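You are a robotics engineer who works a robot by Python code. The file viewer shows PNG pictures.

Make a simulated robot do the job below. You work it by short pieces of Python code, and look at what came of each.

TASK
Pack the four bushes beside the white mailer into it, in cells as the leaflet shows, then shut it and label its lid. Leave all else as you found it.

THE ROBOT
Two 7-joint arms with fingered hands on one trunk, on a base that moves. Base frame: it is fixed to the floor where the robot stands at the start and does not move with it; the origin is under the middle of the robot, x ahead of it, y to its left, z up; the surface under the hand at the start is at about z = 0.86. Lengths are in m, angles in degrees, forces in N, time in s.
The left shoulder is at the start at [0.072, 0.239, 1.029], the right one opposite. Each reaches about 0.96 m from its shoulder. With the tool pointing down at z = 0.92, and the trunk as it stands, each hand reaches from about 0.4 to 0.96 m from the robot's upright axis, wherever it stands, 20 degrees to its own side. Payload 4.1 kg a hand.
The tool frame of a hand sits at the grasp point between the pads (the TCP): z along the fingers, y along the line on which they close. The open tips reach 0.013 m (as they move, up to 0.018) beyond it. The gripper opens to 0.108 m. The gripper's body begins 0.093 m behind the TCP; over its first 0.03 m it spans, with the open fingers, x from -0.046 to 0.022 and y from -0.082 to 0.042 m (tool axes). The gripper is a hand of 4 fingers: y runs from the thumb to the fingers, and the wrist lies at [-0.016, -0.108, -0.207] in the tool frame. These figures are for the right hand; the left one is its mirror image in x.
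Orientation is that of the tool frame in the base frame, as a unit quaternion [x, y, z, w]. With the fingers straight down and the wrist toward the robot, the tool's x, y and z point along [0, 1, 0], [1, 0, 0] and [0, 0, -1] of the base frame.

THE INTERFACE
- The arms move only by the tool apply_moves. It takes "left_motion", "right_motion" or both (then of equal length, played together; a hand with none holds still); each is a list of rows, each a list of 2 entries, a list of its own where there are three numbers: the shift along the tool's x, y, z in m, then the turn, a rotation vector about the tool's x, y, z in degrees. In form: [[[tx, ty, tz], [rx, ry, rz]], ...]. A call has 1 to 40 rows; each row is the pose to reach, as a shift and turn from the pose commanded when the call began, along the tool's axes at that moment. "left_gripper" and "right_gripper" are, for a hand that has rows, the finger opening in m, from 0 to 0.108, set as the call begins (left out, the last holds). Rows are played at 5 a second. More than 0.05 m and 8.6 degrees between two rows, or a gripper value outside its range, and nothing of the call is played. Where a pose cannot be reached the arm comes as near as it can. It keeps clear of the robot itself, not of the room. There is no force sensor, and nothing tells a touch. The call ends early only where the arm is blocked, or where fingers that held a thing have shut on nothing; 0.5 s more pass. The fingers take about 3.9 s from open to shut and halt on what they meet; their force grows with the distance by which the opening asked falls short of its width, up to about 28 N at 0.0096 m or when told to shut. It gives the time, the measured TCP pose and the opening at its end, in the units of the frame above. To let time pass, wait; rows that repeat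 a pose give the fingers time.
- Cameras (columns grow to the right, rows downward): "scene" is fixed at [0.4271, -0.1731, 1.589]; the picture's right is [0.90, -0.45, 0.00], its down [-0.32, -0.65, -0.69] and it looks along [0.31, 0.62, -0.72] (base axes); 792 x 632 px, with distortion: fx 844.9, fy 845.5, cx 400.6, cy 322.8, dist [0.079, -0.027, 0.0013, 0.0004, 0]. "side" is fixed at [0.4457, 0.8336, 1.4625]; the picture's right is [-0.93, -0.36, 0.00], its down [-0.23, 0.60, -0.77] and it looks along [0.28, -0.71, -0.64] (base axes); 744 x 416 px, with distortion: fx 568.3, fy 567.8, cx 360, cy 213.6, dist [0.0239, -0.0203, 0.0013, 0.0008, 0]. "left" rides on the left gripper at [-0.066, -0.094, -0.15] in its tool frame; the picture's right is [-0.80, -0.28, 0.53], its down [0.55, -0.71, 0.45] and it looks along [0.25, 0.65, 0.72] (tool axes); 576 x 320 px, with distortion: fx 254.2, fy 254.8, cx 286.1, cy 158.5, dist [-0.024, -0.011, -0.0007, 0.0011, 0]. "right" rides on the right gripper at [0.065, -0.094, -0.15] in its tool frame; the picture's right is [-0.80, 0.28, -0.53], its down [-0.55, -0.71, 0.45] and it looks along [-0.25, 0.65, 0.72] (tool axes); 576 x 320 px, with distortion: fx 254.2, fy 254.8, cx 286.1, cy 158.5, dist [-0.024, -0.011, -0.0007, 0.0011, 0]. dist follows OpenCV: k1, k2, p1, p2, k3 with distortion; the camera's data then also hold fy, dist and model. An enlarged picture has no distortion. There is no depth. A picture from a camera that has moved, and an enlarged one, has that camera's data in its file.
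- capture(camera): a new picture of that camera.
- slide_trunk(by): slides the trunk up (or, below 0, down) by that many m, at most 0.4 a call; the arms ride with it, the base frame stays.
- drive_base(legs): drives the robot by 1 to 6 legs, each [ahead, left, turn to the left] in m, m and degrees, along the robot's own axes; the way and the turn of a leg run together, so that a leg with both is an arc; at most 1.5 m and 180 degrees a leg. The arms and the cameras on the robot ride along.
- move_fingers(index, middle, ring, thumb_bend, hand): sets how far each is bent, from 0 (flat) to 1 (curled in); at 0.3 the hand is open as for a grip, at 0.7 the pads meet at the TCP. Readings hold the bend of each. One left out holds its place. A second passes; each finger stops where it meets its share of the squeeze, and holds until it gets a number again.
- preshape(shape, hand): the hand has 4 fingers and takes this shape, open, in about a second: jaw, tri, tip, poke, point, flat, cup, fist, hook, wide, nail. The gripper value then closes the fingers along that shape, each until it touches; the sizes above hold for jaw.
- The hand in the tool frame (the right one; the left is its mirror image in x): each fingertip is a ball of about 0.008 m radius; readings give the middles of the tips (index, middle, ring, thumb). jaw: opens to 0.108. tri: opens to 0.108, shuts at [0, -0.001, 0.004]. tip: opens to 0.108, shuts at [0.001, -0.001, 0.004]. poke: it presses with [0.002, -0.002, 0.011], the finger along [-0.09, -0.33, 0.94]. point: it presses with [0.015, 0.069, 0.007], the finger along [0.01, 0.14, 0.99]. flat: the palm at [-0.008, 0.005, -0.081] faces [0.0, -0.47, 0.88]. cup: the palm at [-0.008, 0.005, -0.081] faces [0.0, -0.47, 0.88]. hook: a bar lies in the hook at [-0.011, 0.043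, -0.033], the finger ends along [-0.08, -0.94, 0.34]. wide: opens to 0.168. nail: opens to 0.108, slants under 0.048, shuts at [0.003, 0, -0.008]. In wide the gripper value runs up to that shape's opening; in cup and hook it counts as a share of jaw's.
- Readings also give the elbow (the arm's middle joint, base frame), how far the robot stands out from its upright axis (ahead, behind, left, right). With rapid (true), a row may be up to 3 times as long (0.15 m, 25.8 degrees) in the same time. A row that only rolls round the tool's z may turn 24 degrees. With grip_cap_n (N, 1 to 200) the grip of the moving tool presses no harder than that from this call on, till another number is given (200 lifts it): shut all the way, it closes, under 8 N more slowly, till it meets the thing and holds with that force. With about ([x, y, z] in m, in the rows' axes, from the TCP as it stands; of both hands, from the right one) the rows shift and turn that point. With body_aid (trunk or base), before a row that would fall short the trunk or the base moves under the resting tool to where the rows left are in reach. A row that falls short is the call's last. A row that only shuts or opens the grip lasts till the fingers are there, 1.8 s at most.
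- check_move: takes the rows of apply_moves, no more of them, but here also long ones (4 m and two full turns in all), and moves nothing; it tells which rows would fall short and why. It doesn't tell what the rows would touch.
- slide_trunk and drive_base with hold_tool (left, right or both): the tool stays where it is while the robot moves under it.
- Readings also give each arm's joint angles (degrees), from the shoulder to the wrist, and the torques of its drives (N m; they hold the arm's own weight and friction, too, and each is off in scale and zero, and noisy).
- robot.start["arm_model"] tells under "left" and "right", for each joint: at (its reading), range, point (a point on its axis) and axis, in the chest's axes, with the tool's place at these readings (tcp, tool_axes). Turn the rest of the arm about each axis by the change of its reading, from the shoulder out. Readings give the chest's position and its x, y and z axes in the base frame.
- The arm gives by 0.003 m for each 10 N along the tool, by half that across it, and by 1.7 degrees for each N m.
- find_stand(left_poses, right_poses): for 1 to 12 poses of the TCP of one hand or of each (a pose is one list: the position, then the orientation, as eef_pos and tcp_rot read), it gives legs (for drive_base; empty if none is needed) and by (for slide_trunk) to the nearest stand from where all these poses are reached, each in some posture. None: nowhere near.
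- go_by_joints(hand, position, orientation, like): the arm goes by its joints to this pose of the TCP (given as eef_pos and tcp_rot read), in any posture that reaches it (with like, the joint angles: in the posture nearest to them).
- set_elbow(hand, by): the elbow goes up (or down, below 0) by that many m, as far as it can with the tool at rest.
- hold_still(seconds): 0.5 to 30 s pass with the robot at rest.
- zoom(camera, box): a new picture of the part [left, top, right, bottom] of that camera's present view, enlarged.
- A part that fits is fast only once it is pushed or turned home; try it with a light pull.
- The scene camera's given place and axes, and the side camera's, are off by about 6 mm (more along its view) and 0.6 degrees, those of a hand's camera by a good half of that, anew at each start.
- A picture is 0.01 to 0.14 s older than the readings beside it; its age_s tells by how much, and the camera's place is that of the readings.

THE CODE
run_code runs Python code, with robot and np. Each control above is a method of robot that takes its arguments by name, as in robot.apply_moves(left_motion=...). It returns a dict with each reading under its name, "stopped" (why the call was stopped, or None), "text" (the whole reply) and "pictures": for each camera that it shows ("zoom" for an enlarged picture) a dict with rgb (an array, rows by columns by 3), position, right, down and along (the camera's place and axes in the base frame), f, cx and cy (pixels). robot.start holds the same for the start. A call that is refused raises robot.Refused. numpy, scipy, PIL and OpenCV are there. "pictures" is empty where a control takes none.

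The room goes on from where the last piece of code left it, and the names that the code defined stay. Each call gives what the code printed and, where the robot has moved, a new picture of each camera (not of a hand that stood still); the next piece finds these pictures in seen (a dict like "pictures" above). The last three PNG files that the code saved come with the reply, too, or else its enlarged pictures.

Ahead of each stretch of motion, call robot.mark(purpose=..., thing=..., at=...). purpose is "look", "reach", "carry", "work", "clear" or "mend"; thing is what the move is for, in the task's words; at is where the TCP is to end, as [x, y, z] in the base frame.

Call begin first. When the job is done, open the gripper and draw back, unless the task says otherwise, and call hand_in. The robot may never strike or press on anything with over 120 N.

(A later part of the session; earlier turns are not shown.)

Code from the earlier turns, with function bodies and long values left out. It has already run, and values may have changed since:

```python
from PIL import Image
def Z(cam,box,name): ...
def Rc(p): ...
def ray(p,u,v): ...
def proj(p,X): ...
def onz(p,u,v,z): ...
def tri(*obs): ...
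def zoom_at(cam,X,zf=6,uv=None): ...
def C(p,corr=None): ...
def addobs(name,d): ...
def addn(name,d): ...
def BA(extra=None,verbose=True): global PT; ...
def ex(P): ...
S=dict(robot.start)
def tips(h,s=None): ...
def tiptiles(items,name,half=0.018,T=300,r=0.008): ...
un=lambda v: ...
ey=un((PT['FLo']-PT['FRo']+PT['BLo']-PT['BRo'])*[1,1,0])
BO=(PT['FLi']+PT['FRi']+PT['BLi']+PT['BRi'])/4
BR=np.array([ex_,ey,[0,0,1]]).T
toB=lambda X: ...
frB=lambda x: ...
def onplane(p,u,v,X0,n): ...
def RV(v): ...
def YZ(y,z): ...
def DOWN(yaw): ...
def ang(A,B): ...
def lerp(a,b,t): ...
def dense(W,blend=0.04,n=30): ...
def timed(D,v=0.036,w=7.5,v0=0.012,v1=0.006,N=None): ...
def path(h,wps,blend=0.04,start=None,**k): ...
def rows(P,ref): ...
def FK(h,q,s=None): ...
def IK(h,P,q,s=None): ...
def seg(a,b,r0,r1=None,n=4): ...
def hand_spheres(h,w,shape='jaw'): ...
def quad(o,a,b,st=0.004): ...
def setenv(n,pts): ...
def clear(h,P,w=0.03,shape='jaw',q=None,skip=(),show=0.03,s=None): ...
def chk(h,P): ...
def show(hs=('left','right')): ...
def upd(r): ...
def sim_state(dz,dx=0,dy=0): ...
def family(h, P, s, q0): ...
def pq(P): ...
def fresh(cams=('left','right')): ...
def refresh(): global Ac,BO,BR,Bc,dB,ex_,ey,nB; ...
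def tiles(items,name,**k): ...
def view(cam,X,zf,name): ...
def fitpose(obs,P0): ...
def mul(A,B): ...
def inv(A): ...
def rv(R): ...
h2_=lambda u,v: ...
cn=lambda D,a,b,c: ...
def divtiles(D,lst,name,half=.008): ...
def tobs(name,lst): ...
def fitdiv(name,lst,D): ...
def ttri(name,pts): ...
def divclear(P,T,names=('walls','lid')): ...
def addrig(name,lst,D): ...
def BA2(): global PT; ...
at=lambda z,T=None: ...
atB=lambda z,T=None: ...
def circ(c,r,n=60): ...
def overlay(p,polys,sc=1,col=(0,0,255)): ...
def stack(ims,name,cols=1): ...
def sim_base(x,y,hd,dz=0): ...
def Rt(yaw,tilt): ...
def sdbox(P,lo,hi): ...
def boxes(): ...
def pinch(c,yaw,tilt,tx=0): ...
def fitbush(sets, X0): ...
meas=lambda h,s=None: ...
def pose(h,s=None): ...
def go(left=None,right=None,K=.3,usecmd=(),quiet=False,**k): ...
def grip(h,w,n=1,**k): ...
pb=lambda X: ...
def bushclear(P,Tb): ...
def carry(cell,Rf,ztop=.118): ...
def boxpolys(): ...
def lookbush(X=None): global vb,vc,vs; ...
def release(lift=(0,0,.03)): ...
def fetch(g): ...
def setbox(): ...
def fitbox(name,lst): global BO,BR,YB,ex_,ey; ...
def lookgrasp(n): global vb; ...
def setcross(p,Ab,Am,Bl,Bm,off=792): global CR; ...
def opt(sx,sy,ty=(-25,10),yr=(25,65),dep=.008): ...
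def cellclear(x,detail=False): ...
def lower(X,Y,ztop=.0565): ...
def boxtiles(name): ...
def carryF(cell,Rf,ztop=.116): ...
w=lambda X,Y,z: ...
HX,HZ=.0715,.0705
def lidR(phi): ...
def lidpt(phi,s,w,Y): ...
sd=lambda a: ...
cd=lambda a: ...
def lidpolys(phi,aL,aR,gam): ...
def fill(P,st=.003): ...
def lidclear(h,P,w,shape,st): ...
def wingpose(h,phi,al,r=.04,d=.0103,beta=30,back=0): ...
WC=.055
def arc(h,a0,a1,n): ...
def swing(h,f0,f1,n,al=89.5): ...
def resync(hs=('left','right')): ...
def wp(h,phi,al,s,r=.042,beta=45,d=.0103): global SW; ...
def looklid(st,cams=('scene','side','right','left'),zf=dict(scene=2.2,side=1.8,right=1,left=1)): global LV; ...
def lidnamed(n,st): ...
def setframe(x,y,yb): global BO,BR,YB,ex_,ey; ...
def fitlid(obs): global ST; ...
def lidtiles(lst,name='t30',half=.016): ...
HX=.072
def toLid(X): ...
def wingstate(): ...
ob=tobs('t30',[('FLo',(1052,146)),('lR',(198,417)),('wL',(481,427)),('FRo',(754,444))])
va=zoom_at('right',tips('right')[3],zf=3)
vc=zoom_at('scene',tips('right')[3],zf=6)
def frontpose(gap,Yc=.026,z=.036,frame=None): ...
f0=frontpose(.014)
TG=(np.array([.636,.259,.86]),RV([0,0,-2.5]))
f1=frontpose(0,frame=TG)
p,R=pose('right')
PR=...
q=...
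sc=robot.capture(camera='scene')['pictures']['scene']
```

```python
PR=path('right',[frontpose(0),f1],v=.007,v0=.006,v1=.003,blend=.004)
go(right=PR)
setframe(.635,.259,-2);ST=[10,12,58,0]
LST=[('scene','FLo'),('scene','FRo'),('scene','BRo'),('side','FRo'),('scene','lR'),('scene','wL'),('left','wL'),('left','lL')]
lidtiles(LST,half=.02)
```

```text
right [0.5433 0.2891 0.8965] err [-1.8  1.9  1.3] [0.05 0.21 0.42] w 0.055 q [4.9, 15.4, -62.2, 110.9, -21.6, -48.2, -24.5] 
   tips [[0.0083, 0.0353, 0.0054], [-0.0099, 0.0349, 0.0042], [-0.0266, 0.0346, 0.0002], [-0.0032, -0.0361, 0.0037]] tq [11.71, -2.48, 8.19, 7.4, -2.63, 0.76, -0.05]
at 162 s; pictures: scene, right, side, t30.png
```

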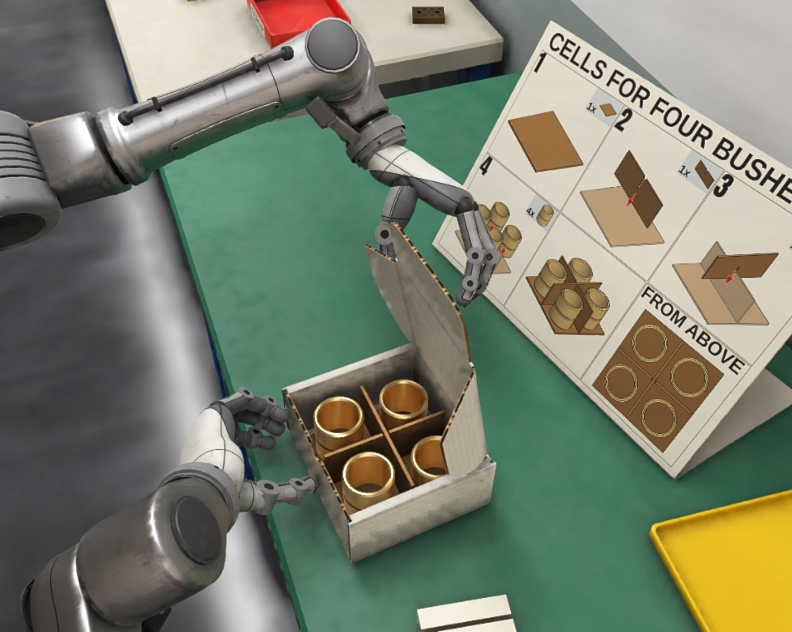

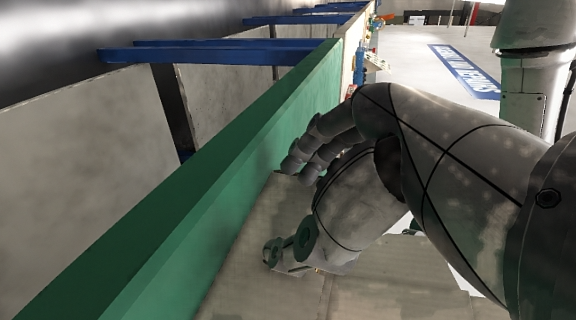

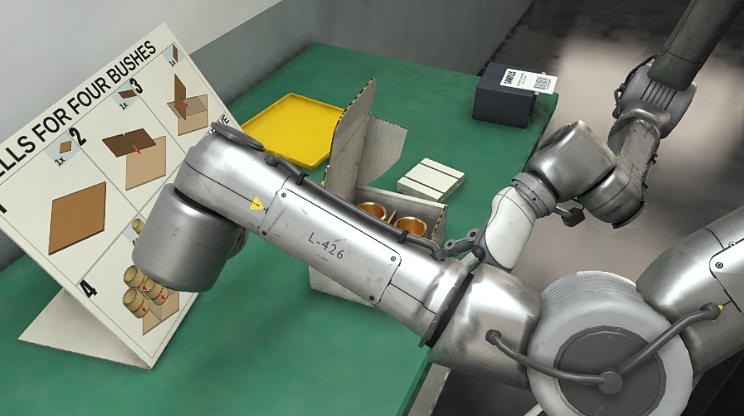

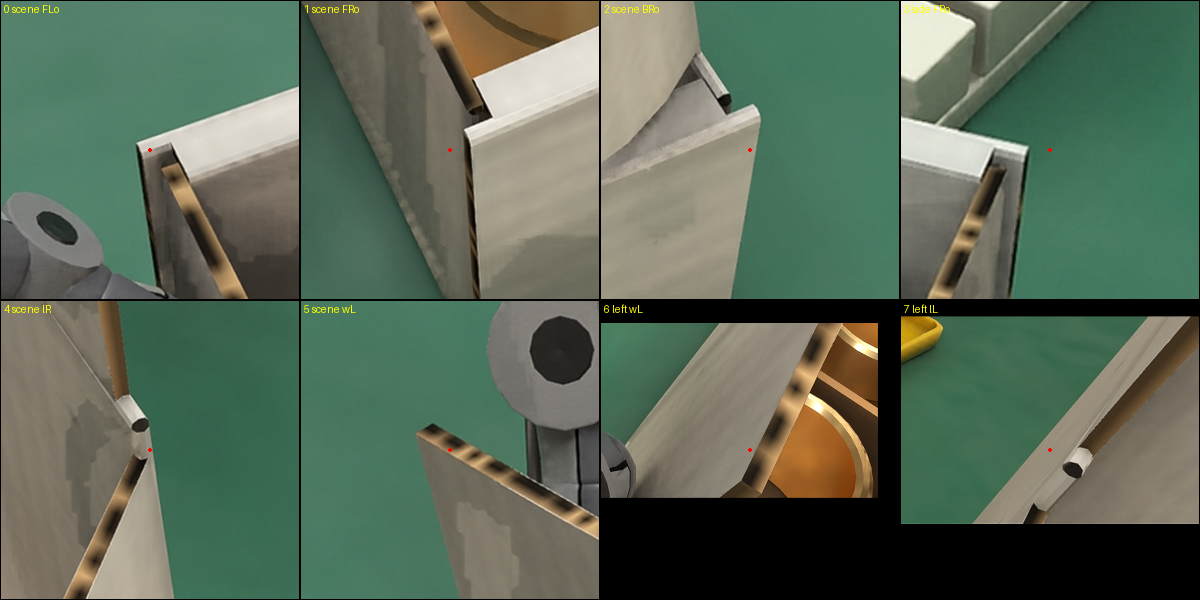

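```python
fitlid(tobs('t30',[('FLo',(138,144)),('FRo',(466,133)),('BRo',(754,109)),('FRo',(1028,149)),('lR',(140,425)),('wL',(424,429)),('wL',(751,487)),('lL',(1073,470))]))
wingstate()
f=ST[0];a=ST[1]
PL=timed(dense([pose('left')]+[wp('left',ff,aa,s,r=r,d=d) for ff,aa,s,r,d in((f,a+12,.052,.045,.011),(f,42,.055,.045,.010),(f-2,56,.058,.045,.010),(f-4,68,.062,.045,.009))],.01),v=.006,v0=.004,v1=.004)
robot.mark(purpose='work',thing="the mailer's left wing",at=PL[-1][0].tolist())
go(left=PL)
ST[0]=f-3;ST[1]=64;lidtiles(LST,half=.02)
```

```text
box [0.6358 0.2621 0.86  ] -0.42 phi,aL,aR,gam [10.9  9.6 58.   0. ] [0.5 0.3 0.6 0.3 0.4 0.6 0.5 1.5]
left thumb s,r,d [51.1 38.6 11. ] fingers s,w,Y [[53.0, -56.0, 65.0], [40.0, -62.0, 75.0], [28.0, -71.0, 89.0]]
right thumb s,r,d [  -5.3  101.2 -135. ] fingers s,w,Y [[-12.0, 175.0, 60.0], [0.0, 162.0, 61.0], [14.0, 151.0, 62.0]]
left [0.6899 0.3371 0.9944] err [-0.6  2.2 -0.7] [ 0.05 -0.12 -0.32] w 0.0561 q [37.8, 21.4, -18.8, 81.2, 84.2, -82.1, -10.7] 
   tips [[-0.0093, 0.0348, 0.0038], [0.0088, 0.0352, 0.004], [0.0283, 0.0365, -0.0004], [0.0044, -0.0372, 0.0032]] tq [24.15, 3.41, 5.15, 7.14, 1.05, 0.56, 0.05]
at 164 s; pictures: scene, left, side, t30.png
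```

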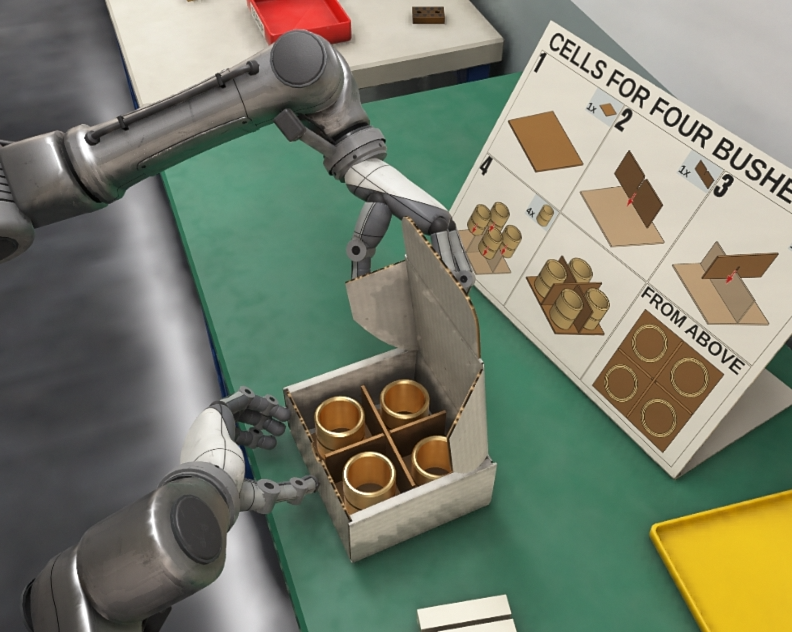

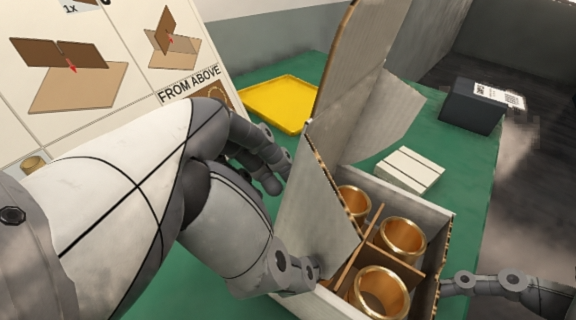

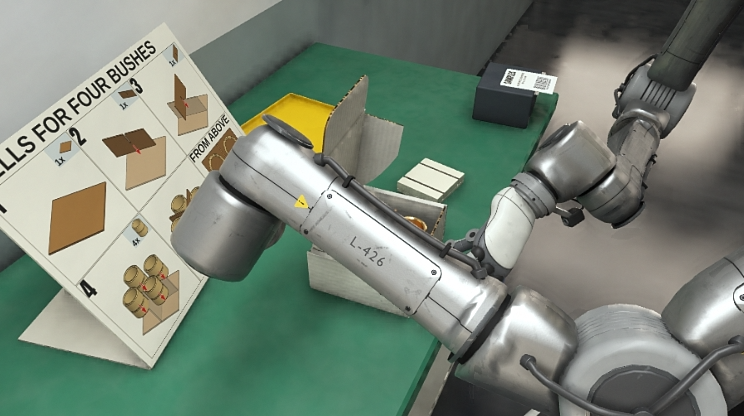

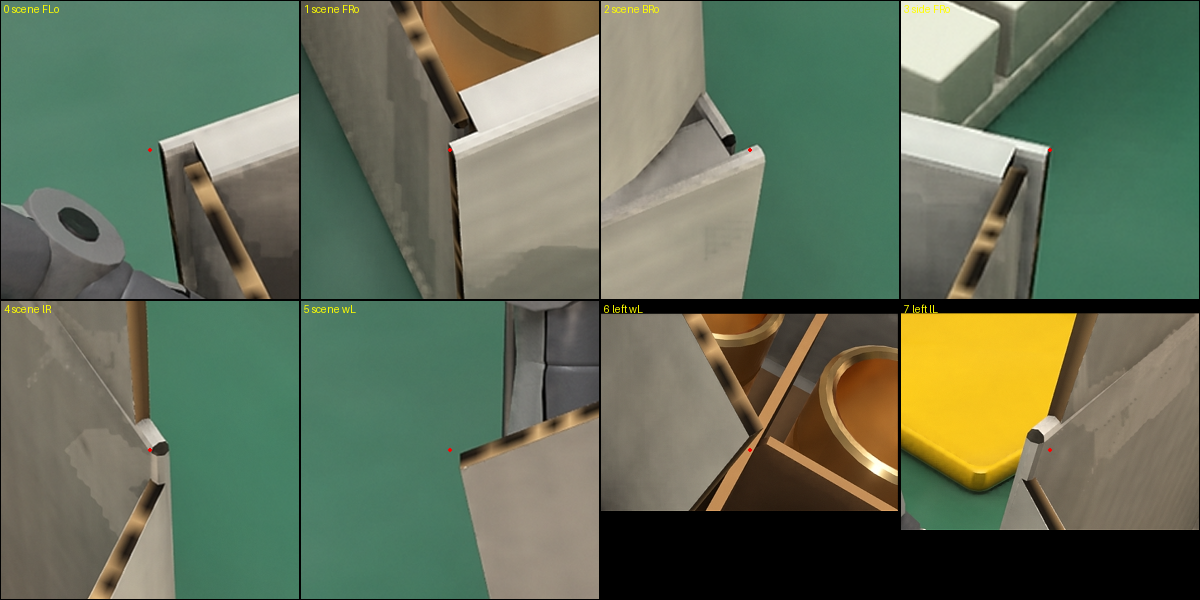

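```python
fitlid(tobs('t30',[('FLo',(160,143)),('FRo',(451,146)),('BRo',(758,149)),('FRo',(1049,148)),('lR',(160,449)),('wL',(461,461)),('wL',(757,434)),('lL',(1035,436))]))
wingstate()
PL=timed(dense([pose('left')]+[wp('left',7,aa,s,r=.044,d=.0075) for aa,s in((78,.067),(90,.072))],.01),v=.006,v0=.004,v1=.003)
go(left=PL)
ST[0]=10;ST[1]=90
setenv('lid',[fill(p) for f in(7,11) for p in lidpolys(f,90,58,0)])
aR=wp('right',9,48,.074,r=.044,d=.011);p,R=pose('right')
PR=path('right',[(p+[-.022,0,.005],R,.012),(p+[-.04,-.04,.075],lerp((p,R),aR,.15)[1],.03),(np.array([.555,.095,1.005]),lerp((p,R),aR,.8)[1],.05),(aR[0]+[-.005,-.085,.003],aR[1],.04),aR],v=.03,v0=.008)
clear('right',PR,WC,show=.06);c=robot.check_move(right_motion=rows(PR,pose('right')))['text'];print(c)
```

```text
box [0.6368 0.2621 0.86  ] -0.71 phi,aL,aR,gam [ 7.5 67.1 58.   0. ] [0.3 0.2 0.5 0.5 0.2 0.3 0.6 1. ]
left thumb s,r,d [61.3 46.7  9.8] fingers s,w,Y [[70.0, -11.0, 45.0], [57.0, -19.0, 55.0], [46.0, -30.0, 67.0]]
right thumb s,r,d [ -14.3  101.6 -134.9] fingers s,w,Y [[-22.0, 175.0, 59.0], [-9.0, 163.0, 60.0], [6.0, 153.0, 63.0]]
left [0.6834 0.3187 1.003 ] err [-1.2  1.7 -1.3] [ 0.03 -0.1   0.12] w 0.0555 q [36.9, 20.9, -19.5, 85.5, 82.8, -81.5, -7.0] 
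   tips [[-0.0089, 0.0358, 0.0042], [0.0088, 0.0352, 0.004], [0.0283, 0.0365, -0.0004], [0.0026, -0.0364, 0.0034]] tq [23.92, 1.67, 4.7, 7.66, 1.46, 0.52, 0.11]
right 22 rows; ik err 0.0000 q [ 18.  22. -14. 111.  58. -70.  19.] elbow [ 0.41 -0.18  1.03] {'walls': (9, 0, 'r2'), 'lid': (9, 21, 't2'), 'disp': (42, 21, 'forearm'), 'table': (20, 0, 'i2')}
every row is in reach
right fingertips at the last pose, as now bent (base frame): [[0.72, 0.204, 1.014], [0.73, 0.194, 1.004], [0.741, 0.182, 0.995], [0.672, 0.154, 1.0]]
at 166 s; pictures: scene, left, side
```

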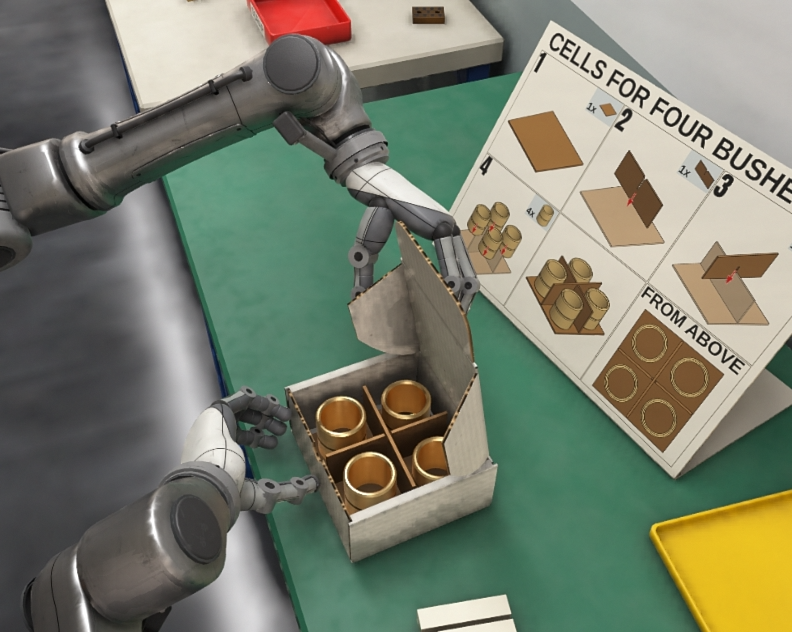

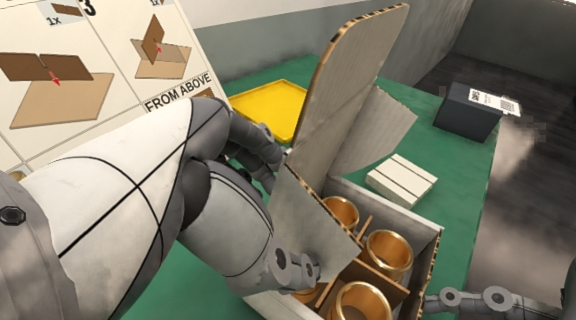

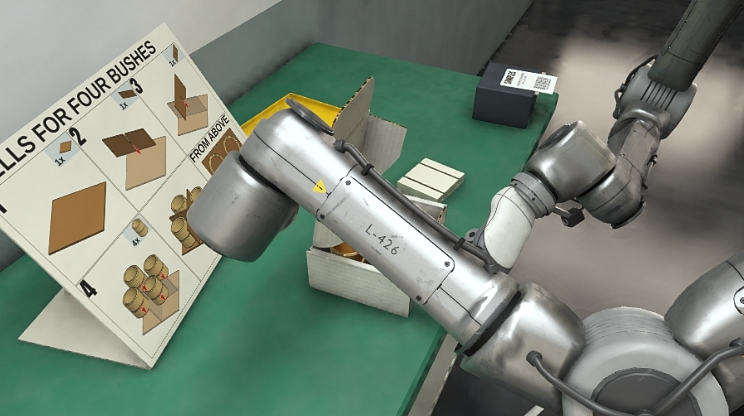

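```python
robot.mark(purpose='reach',thing="the mailer's right wing",at=aR[0].tolist())
r=go(right=PR);assert not r['stopped']
PR=timed(dense([pose('right')]+[wp('right',7,aa,.073,r=.044,d=d) for aa,d in((62,.010),(76,.009),(90,.008))],.01),v=.007,v0=.005,v1=.003)
robot.mark(purpose='work',thing="the mailer's right wing",at=PR[-1][0].tolist())
go(right=PR);print(S['right_elbow'])
ST[2]=90
LST=[('scene','FLo'),('scene','FRo'),('right','FRo'),('side','FRo'),('scene','lR'),('scene','wL'),('left','wL'),('left','lL'),('scene','wR'),('side','wR'),('right','wR'),('right','wL')]
lidtiles(LST)
```

```text
right [0.7003 0.1746 1.0081] err [ 1.9 -1.1 -0.1] [-0.2  -0.08 -0.18] w 0.0548 q [17.4, 21.7, -13.1, 111.9, 57.8, -70.4, 18.9] 
   tips [[0.0083, 0.0353, 0.0054], [-0.0099, 0.0349, 0.0042], [-0.0276, 0.0361, -0.0001], [-0.0033, -0.0364, 0.0038]] tq [19.56, 2.62, 6.47, 6.48, -0.4, 1.36, 0.02]
right [0.6836 0.206  1.0045] err [ 0.5  0.5 -0.8] [-0.03 -0.21 -0.05] w 0.0552 q [17.7, 19.0, -16.0, 112.3, 54.5, -70.5, 22.2] 
   tips [[0.0083, 0.0353, 0.0054], [-0.0099, 0.0349, 0.0042], [-0.0276, 0.0361, -0.0001], [-0.0021, -0.0361, 0.0021]] tq [20.2, 1.42, 5.3, 6.68, -0.11, 1.49, 0.08]
[0.4061, -0.1563, 1.0216]
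at 172 s; pictures: scene, right, side, t30.png
```

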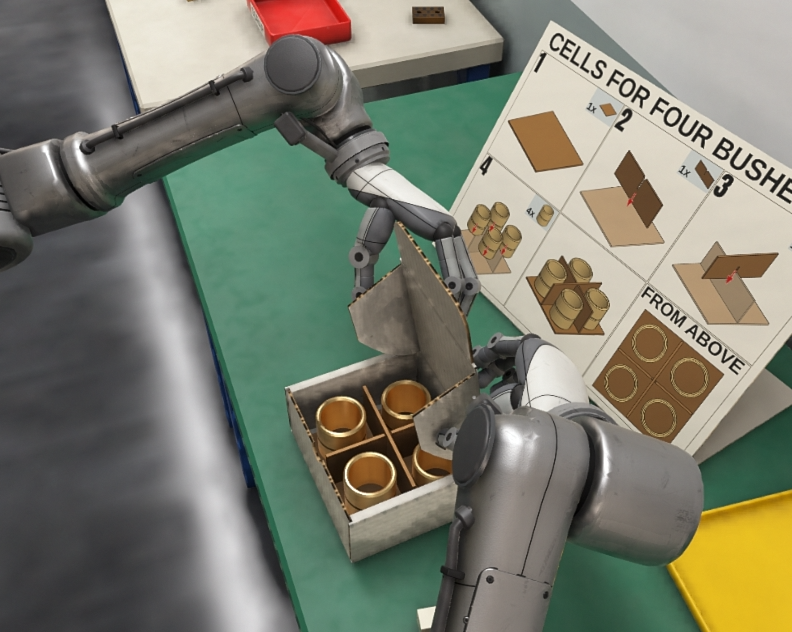

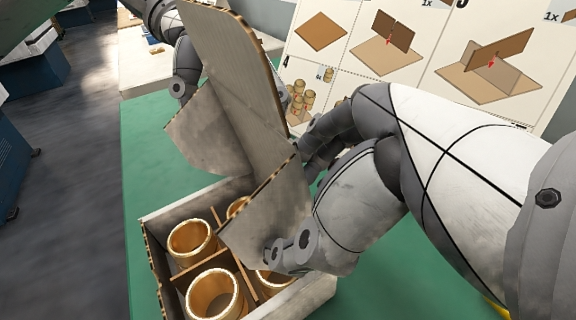

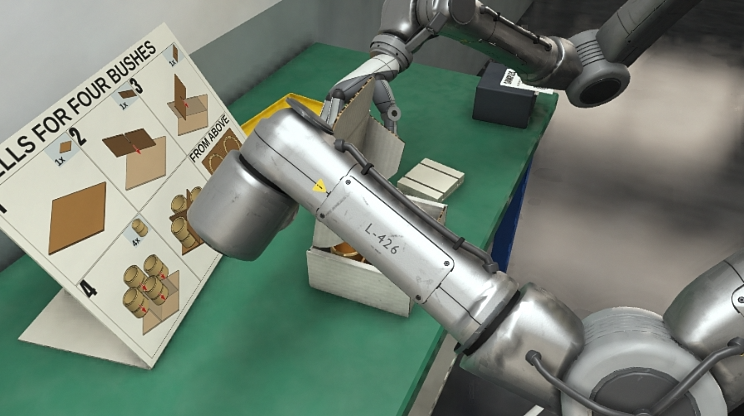

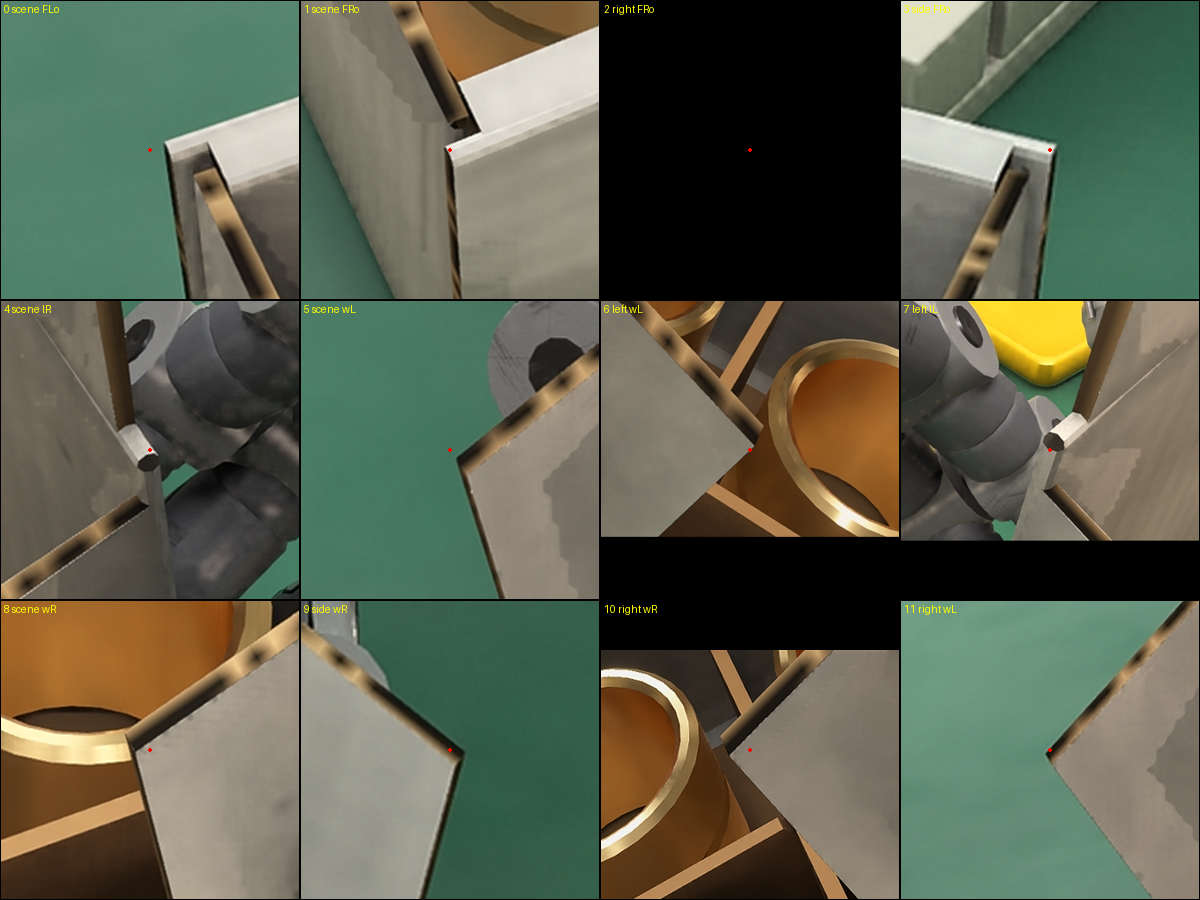

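```python
fitlid(tobs('t30',[('FLo',(166,144)),('FRo',(446,149)),('FRo',(1055,146)),('lR',(148,461)),('wL',(461,466)),('wL',(758,439)),('lL',(1054,442)),('wR',(130,744)),('wR',(460,757)),('wR',(725,746)),('wL',(1049,758))]))
wingstate()
def hingerot(P,df):
    H=frB([HX,0,HZ]);Q=RV(-ey*df);return H+Q@(P[0]-H),Q@P[1]
def ease(n):return (1-np.cos(np.linspace(0,np.pi,n+1)[1:]))/2
DF=47-ST[0];PP={}
for h,sg,a in(('left',1,ST[1]),('right',-1,ST[2])):
    p,R=pose(h);out=sg*ey*.04*sd(a-90)
    PP[h]=[hingerot((p+out*min(1,2*t),R),DF*t) for t in ease(13)]
    clear(h,PP[h],WC,skip=['lid'],show=.08);print(lidclear(h,PP[h][-1],WC,'jaw',(47,90,90,0)))
    c=robot.check_move(**{h+'_motion':rows(PP[h],pose(h))})['text'];assert c.startswith('every'),c
robot.mark(purpose='work',thing="the mailer's lid, wings held in",at=PP['right'][-1][0].tolist())
go(**PP)
ST=[47,90,90,0];looklid(ST)
```

```text
box [0.6368 0.2612 0.86  ] -1.33 phi,aL,aR,gam [10.3 91.1 92.4  0. ] [0.8 0.5 0.6 0.6 0.2 0.5 0.4 0.3 0.9 1.  0.9]
left thumb s,r,d [74.3 41.2  9.3] fingers s,w,Y [[79.0, -9.0, 28.0], [66.0, -17.0, 38.0], [55.0, -28.0, 51.0]]
right thumb s,r,d [76.3 38.1  8.2] fingers s,w,Y [[79.0, -11.0, -25.0], [66.0, -18.0, -35.0], [56.0, -29.0, -47.0]]
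left 13 rows; ik err 0.0000 q [ 17.  21. -15. 104.  80. -65. -39.] elbow [0.23 0.52 1.02] {'walls': (13, 12, 't2')}
{'lid': (0.5, 'i2'), 'wL': (-0.7, 't2')}
right 13 rows; ik err 0.0000 q [  1.  16. -26. 122.  31. -46.  -1.] elbow [ 0.29 -0.17  0.99] {'walls': (15, 12, 't2'), 'disp': (44, 0, 'forearm')}
{'lid': (1.6, 'i2'), 'wR': (-2.0, 't2')}
left [0.6454 0.3171 0.974 ] err [-0.2 -2.1  0.1] [-0.18 -0.1   0.41] w 0.0545 q [17.2, 20.5, -15.2, 104.4, 79.5, -63.8, -38.1] 
   tips [[-0.009, 0.0347, 0.0044], [0.0088, 0.0352, 0.004], [0.0283, 0.0365, -0.0004], [0.0026, -0.0364, 0.0034]] tq [16.48, 1.44, 2.99, 7.68, 0.92, 0.44, 0.07]
right [0.6422 0.2044 0.9765] err [-1.3 -0.5  0.7] [ 0.08 -0.17  0.11] w 0.0552 q [1.0, 16.3, -25.2, 122.3, 31.2, -45.7, -2.0] 
   tips [[0.0087, 0.0348, 0.0049], [-0.0099, 0.0349, 0.0042], [-0.0276, 0.0361, -0.0001], [-0.0029, -0.036, 0.0029]] tq [12.18, 0.1, 3.21, 7.54, -0.57, 1.64, 0.09]
at 175 s; pictures: scene, right, left, side, a.png, b.png
```

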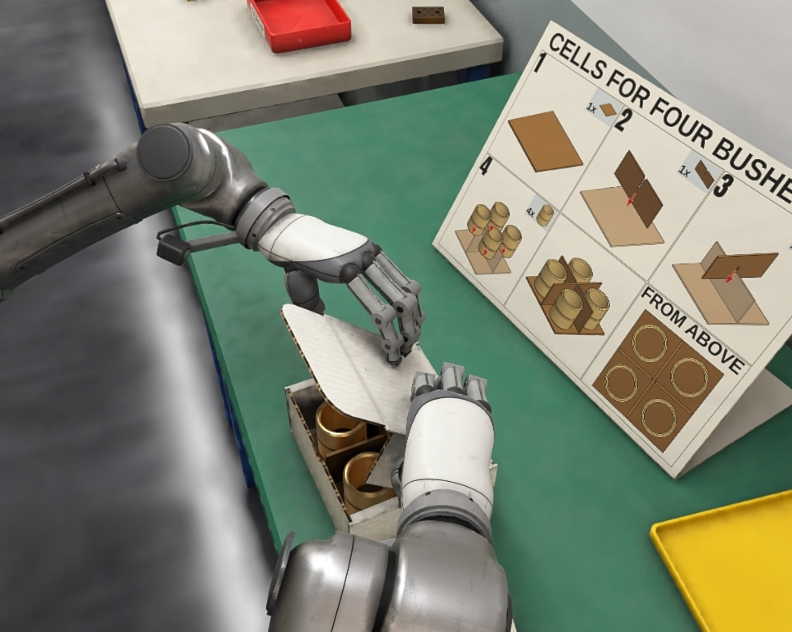

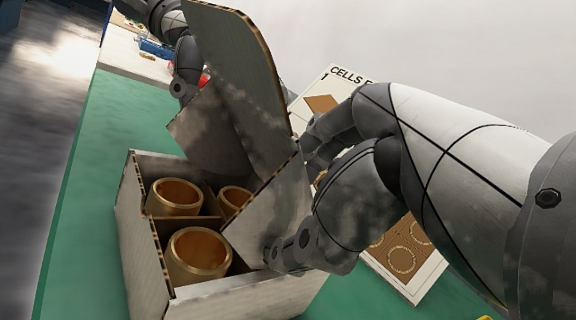

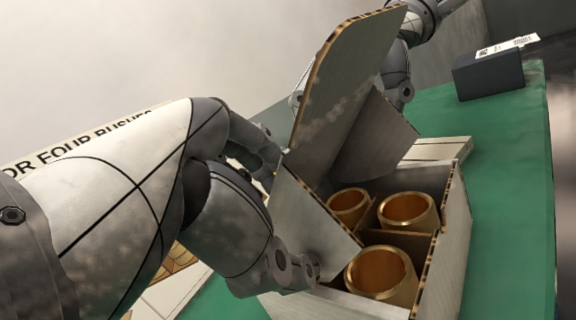

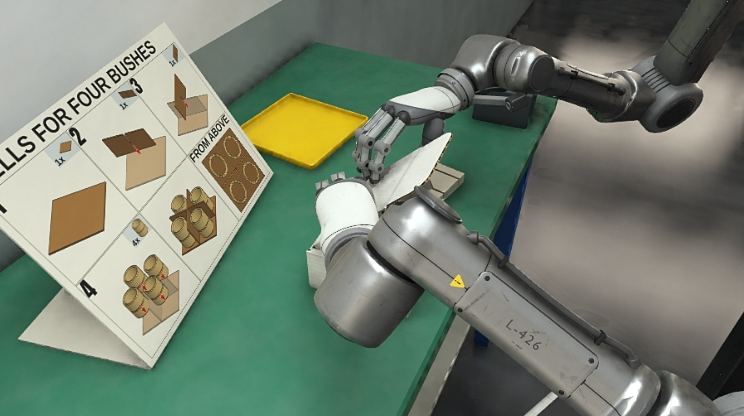

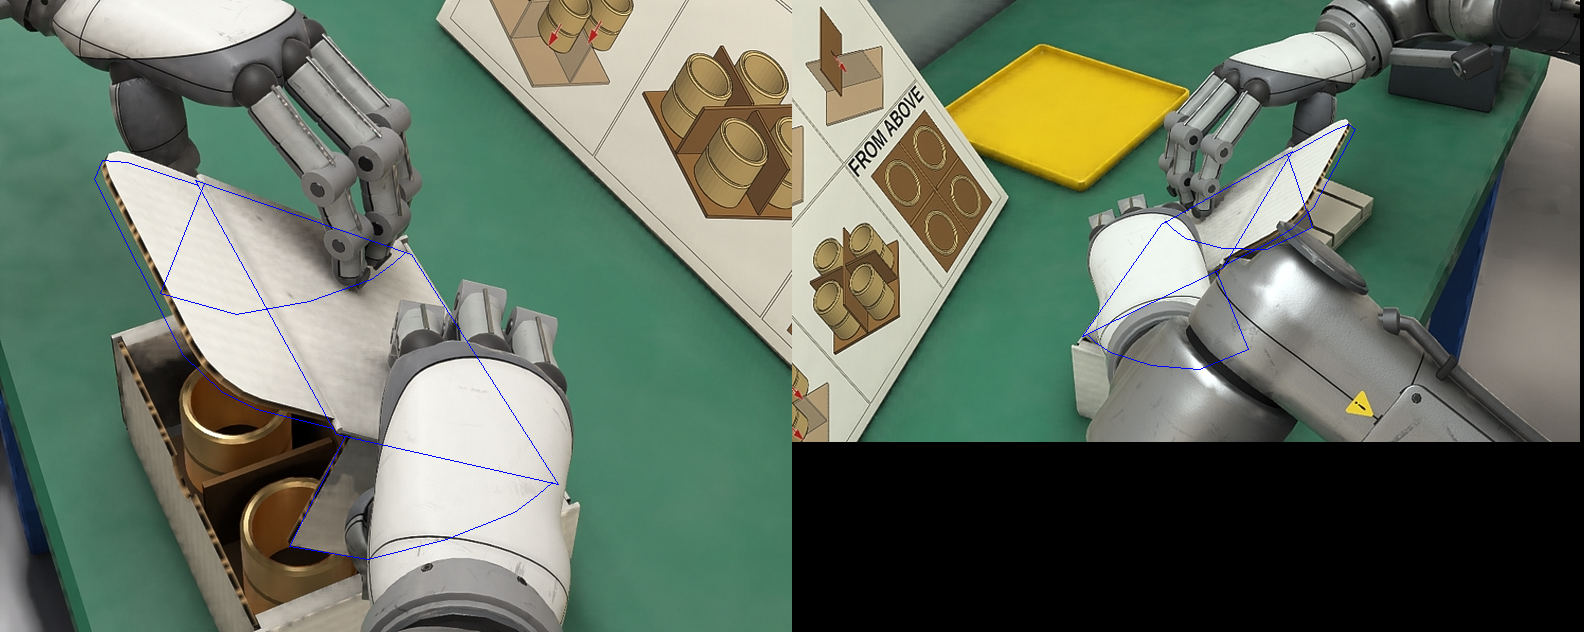

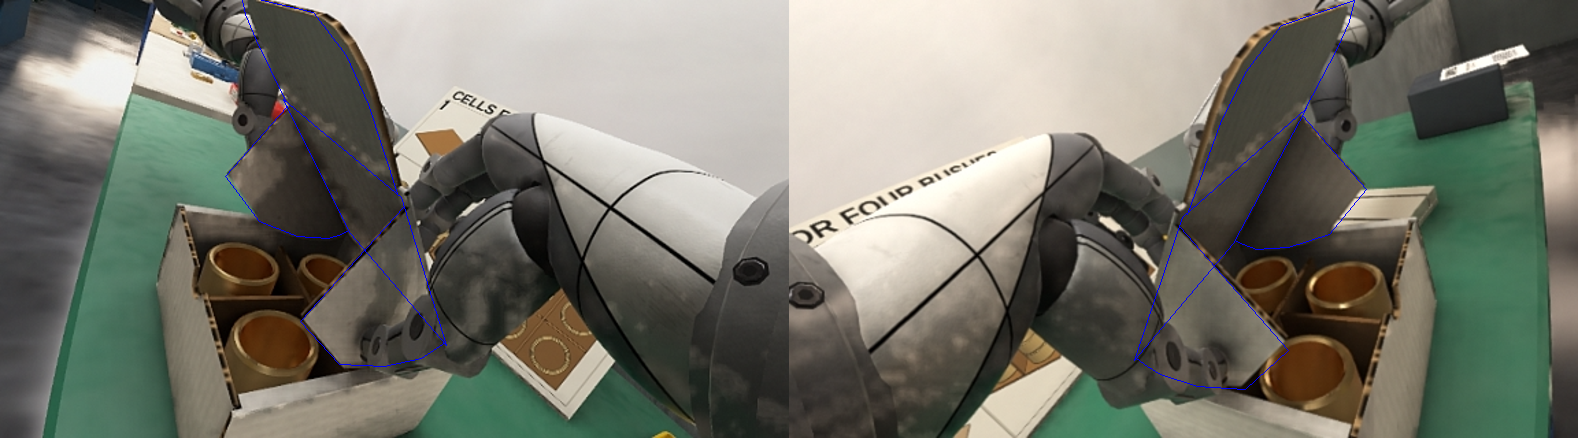

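```python
ST=[46.5,90,90,-4]
def push(phi,gam,t,d=.009,Yc=-.012,psi=None):
    T=TIPS0;psi=-17+(phi+gam-43)*75/131 if psi is None else psi
    Pl=((T[0]+T[3])/2,YZ(un(T[0]-T[3]),np.cross([1,0,0],un(T[0]-T[3]))))
    M=lidpt(phi,.141+t*cd(gam)+d*sd(gam),t*sd(gam)-d*cd(gam),Yc)
    return mul((M,BR@YZ([0,1,0],[sd(psi),0,-cd(psi)])),inv(Pl))
TIPS0=np.array(S['right_fingertips'])
setenv('lid',[fill(p) for p in lidpolys(*ST)])
spL,_=hand_spheres('left',WC);pL,RL=pose('left');XL=pL+spL[:,:3]@RL.T
def handgap(P,shape='jaw'):
    sp,_=hand_spheres('right',WC,shape);spL,_=hand_spheres('left',S['left_gripper_width']);pL,RL=pose('left');XL=pL+spL[:,:3]@RL.T
    return [round(float((np.linalg.norm((p+sp[:,:3]@R.T)[:,None]-XL,axis=2)-sp[:,3:4]-spL[:,3]).min()*1000)) for p,R in P]
pre=push(46.5,-4,.056,d=.034);p,R=pose('right');nL=BR@lidR(46.5)[:,0]
PR=path('right',[(p-ey*.014+nL*.012,R,.008),(p-ey*.022+nL*.07,lerp((p,R),pre,.3)[1],.03),pre],v=.022,v0=.006,v1=.006)
clear('right',PR[1:],WC);print(handgap(PR))
FP=[push(47,g,.056-.008*g/108) for g in range(-4,109,14)]+[push(f,108,.048) for f in(55,62,67)]
clear('right',[pre]+FP,WC,'tip',skip=['lid'],show=.06);print(handgap(FP,'tip'))
for g in(-4,50,108):print(lidclear('right',push(47,g,.052),WC,'tip',(47,90,90,g)))
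chk('right',PR+FP)
```

```text
right 11 rows; ik err 0.0000 q [ 40.  26. -33. 120.  68. -89.  14.] elbow [ 0.53 -0.14  1.12] {'walls': (26, 0, 't2'), 'lid': (13, 0, 't2')}
[45, 53, 60, 70, 69, 61, 56, 53, 51, 46, 44, 44]
right 13 rows; ik err 0.0000 q [ 10.  23. -69. 111. -47. -53.   9.] elbow [ 0.34 -0.19  1.  ] {'walls': (0, 12, 't2'), 'disp': (43, 8, 'forearm')}
[60, 66, 70, 73, 75, 73, 70, 64, 57, 63, 63, 64]
{'flap': (-0.6, 't2')}
{'flap': (-0.5, 't2')}
{'flap': (-1.9, 'i2')}
every row is in reach
right fingertips at the last pose, as now bent (base frame): [[0.567, 0.288, 0.938], [0.576, 0.284, 0.955], [0.581, 0.282, 0.972], [0.565, 0.216, 0.939]]
at 175 s; pictures: scene, side
```

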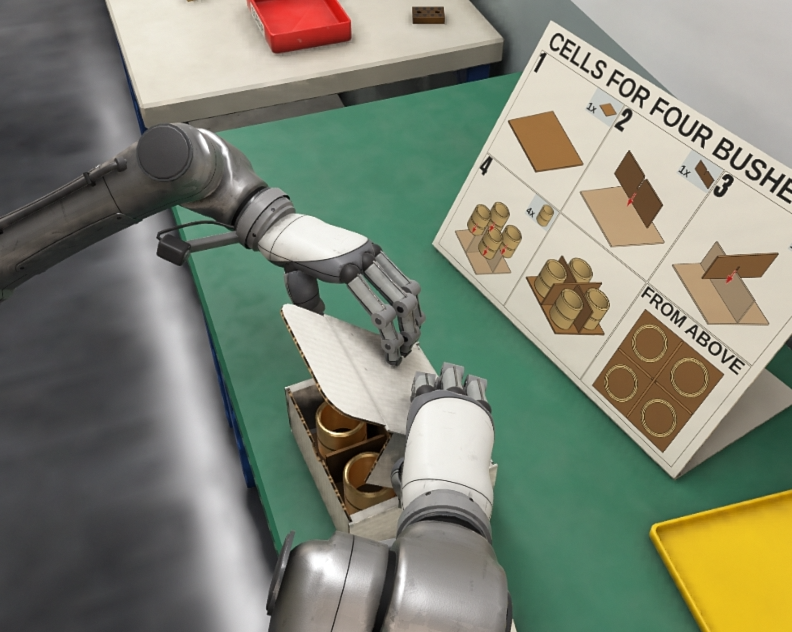

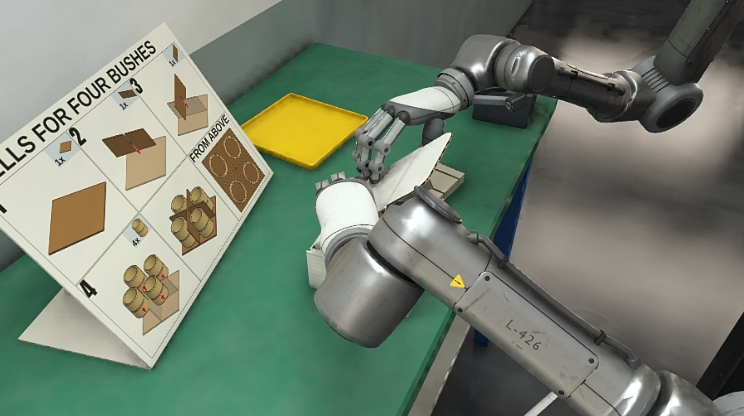

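```python
robot.mark(purpose='reach',thing="the mailer's tuck flap",at=push(46.5,-4,.056)[0].tolist())
r=go(right=PR);assert not r['stopped']
upd(robot.move_fingers(middle=1.0,ring=1.0,hand='right'));print(S['right_fingertips'],S['right_bend'])
looklid(ST)
```

```text
right [0.5979 0.2508 1.094 ] err [ 0.4  0.6 -0.7] [-0.1  -0.3  -0.14] w 0.055 q [40.2, 26.3, -32.8, 120.9, 67.6, -89.0, 14.7] 
   tips [[0.0087, 0.0348, 0.0049], [-0.0099, 0.0349, 0.0042], [-0.0276, 0.0361, -0.0001], [-0.0029, -0.036, 0.0029]] tq [24.19, 2.37, 10.29, 4.27, -0.8, 1.15, -0.05]
[[0.0087, 0.0348, 0.0049], [-0.0112, 0.005, -0.0061], [-0.029, 0.0048, -0.0081], [-0.0029, -0.036, 0.0029]] [0.49, 0.73, 0.73, 0.55]
at 179 s; pictures: scene, right, side, a.png, b.png
```

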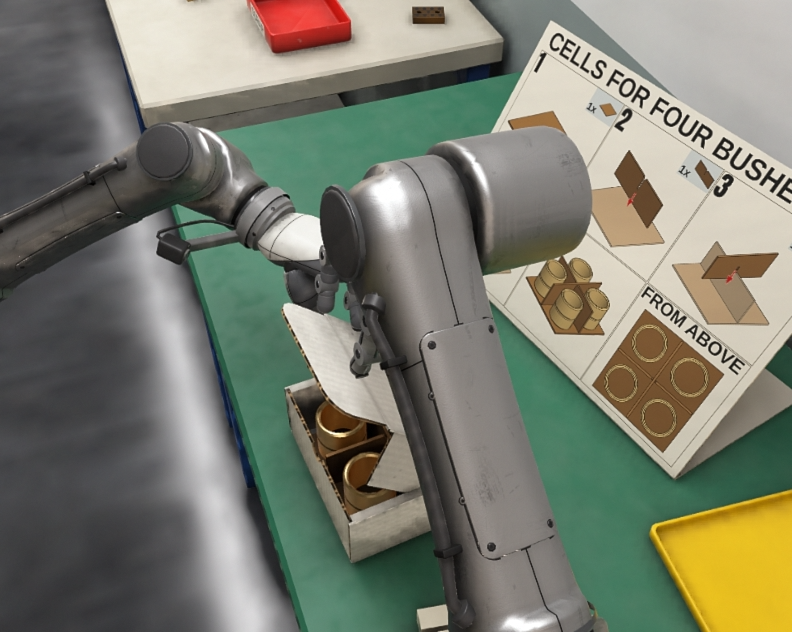

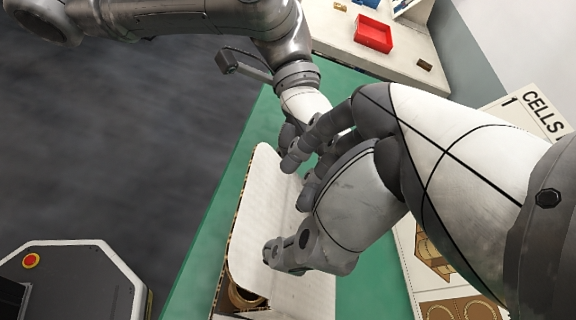

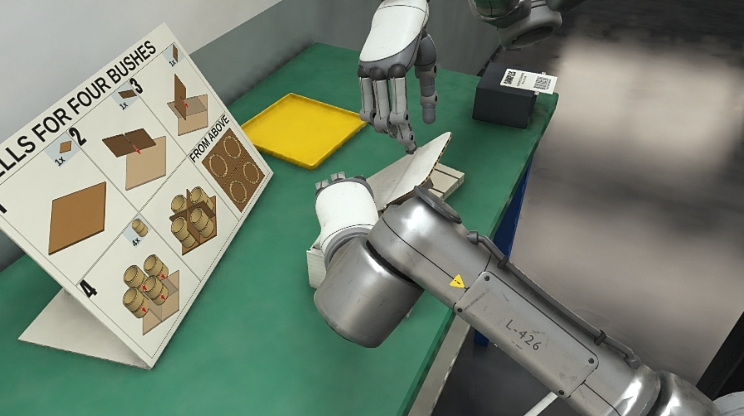

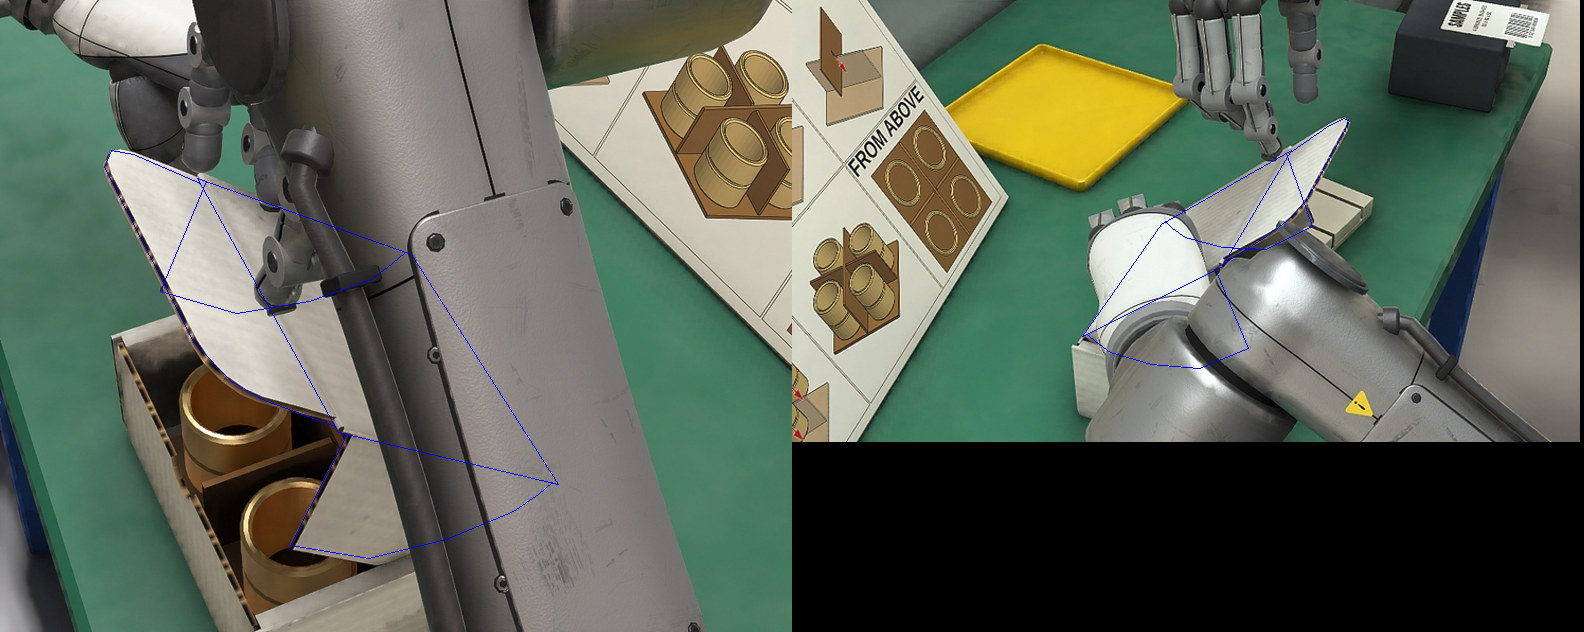

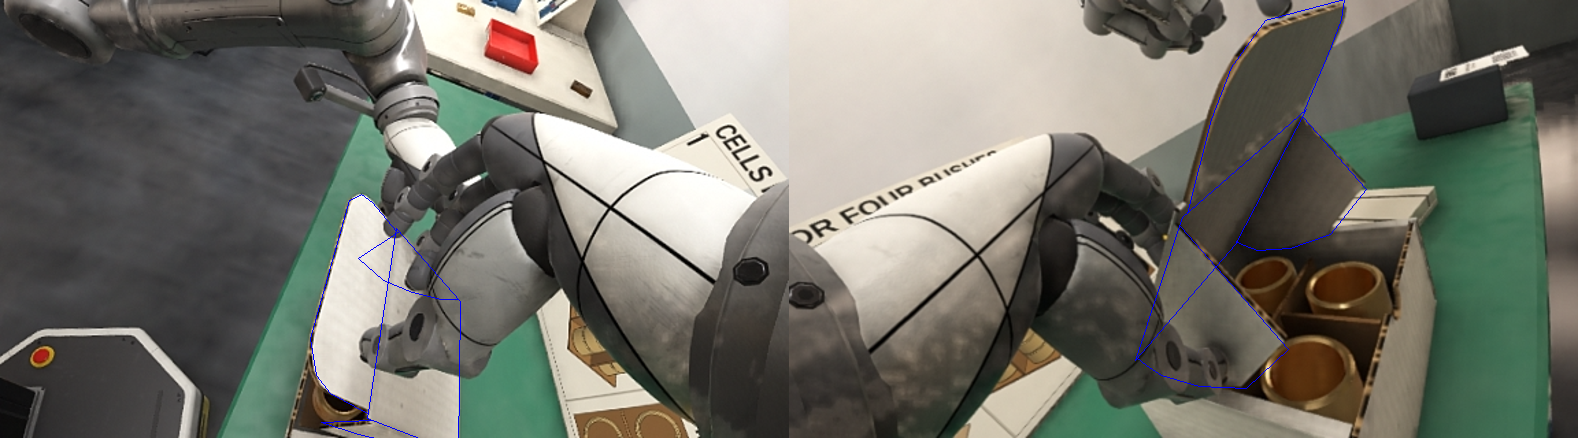

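```python
PR=timed(dense([pose('right')]+[push(46.5,g,t) for g,t in((-4,.056),(8,.054),(20,.052))],.004),v=.008,v0=.006,v1=.004)
robot.mark(purpose='work',thing="the mailer's tuck flap",at=push(47,108,.048)[0].tolist())
go(right=PR);print(S['right_bend'])
ST=[47,90,90,20];looklid(ST)
```

```text
right [0.564  0.2522 1.0603] err [-1.4  1.3  0. ] [-0.1   0.06 -0.23] w 0.0576 q [34.9, 26.3, -42.8, 130.6, 47.7, -86.8, 15.2] 
   tips [[0.0087, 0.0348, 0.0049], [-0.01, -0.0211, -0.0433], [-0.0247, -0.0255, -0.0446], [-0.0029, -0.036, 0.0029]] tq [19.89, 0.78, 8.37, 4.62, -0.86, 1.13, -0.01]
[0.49, 0.91, 0.9, 0.49]
at 181 s; pictures: scene, right, side, a.png, b.png
```

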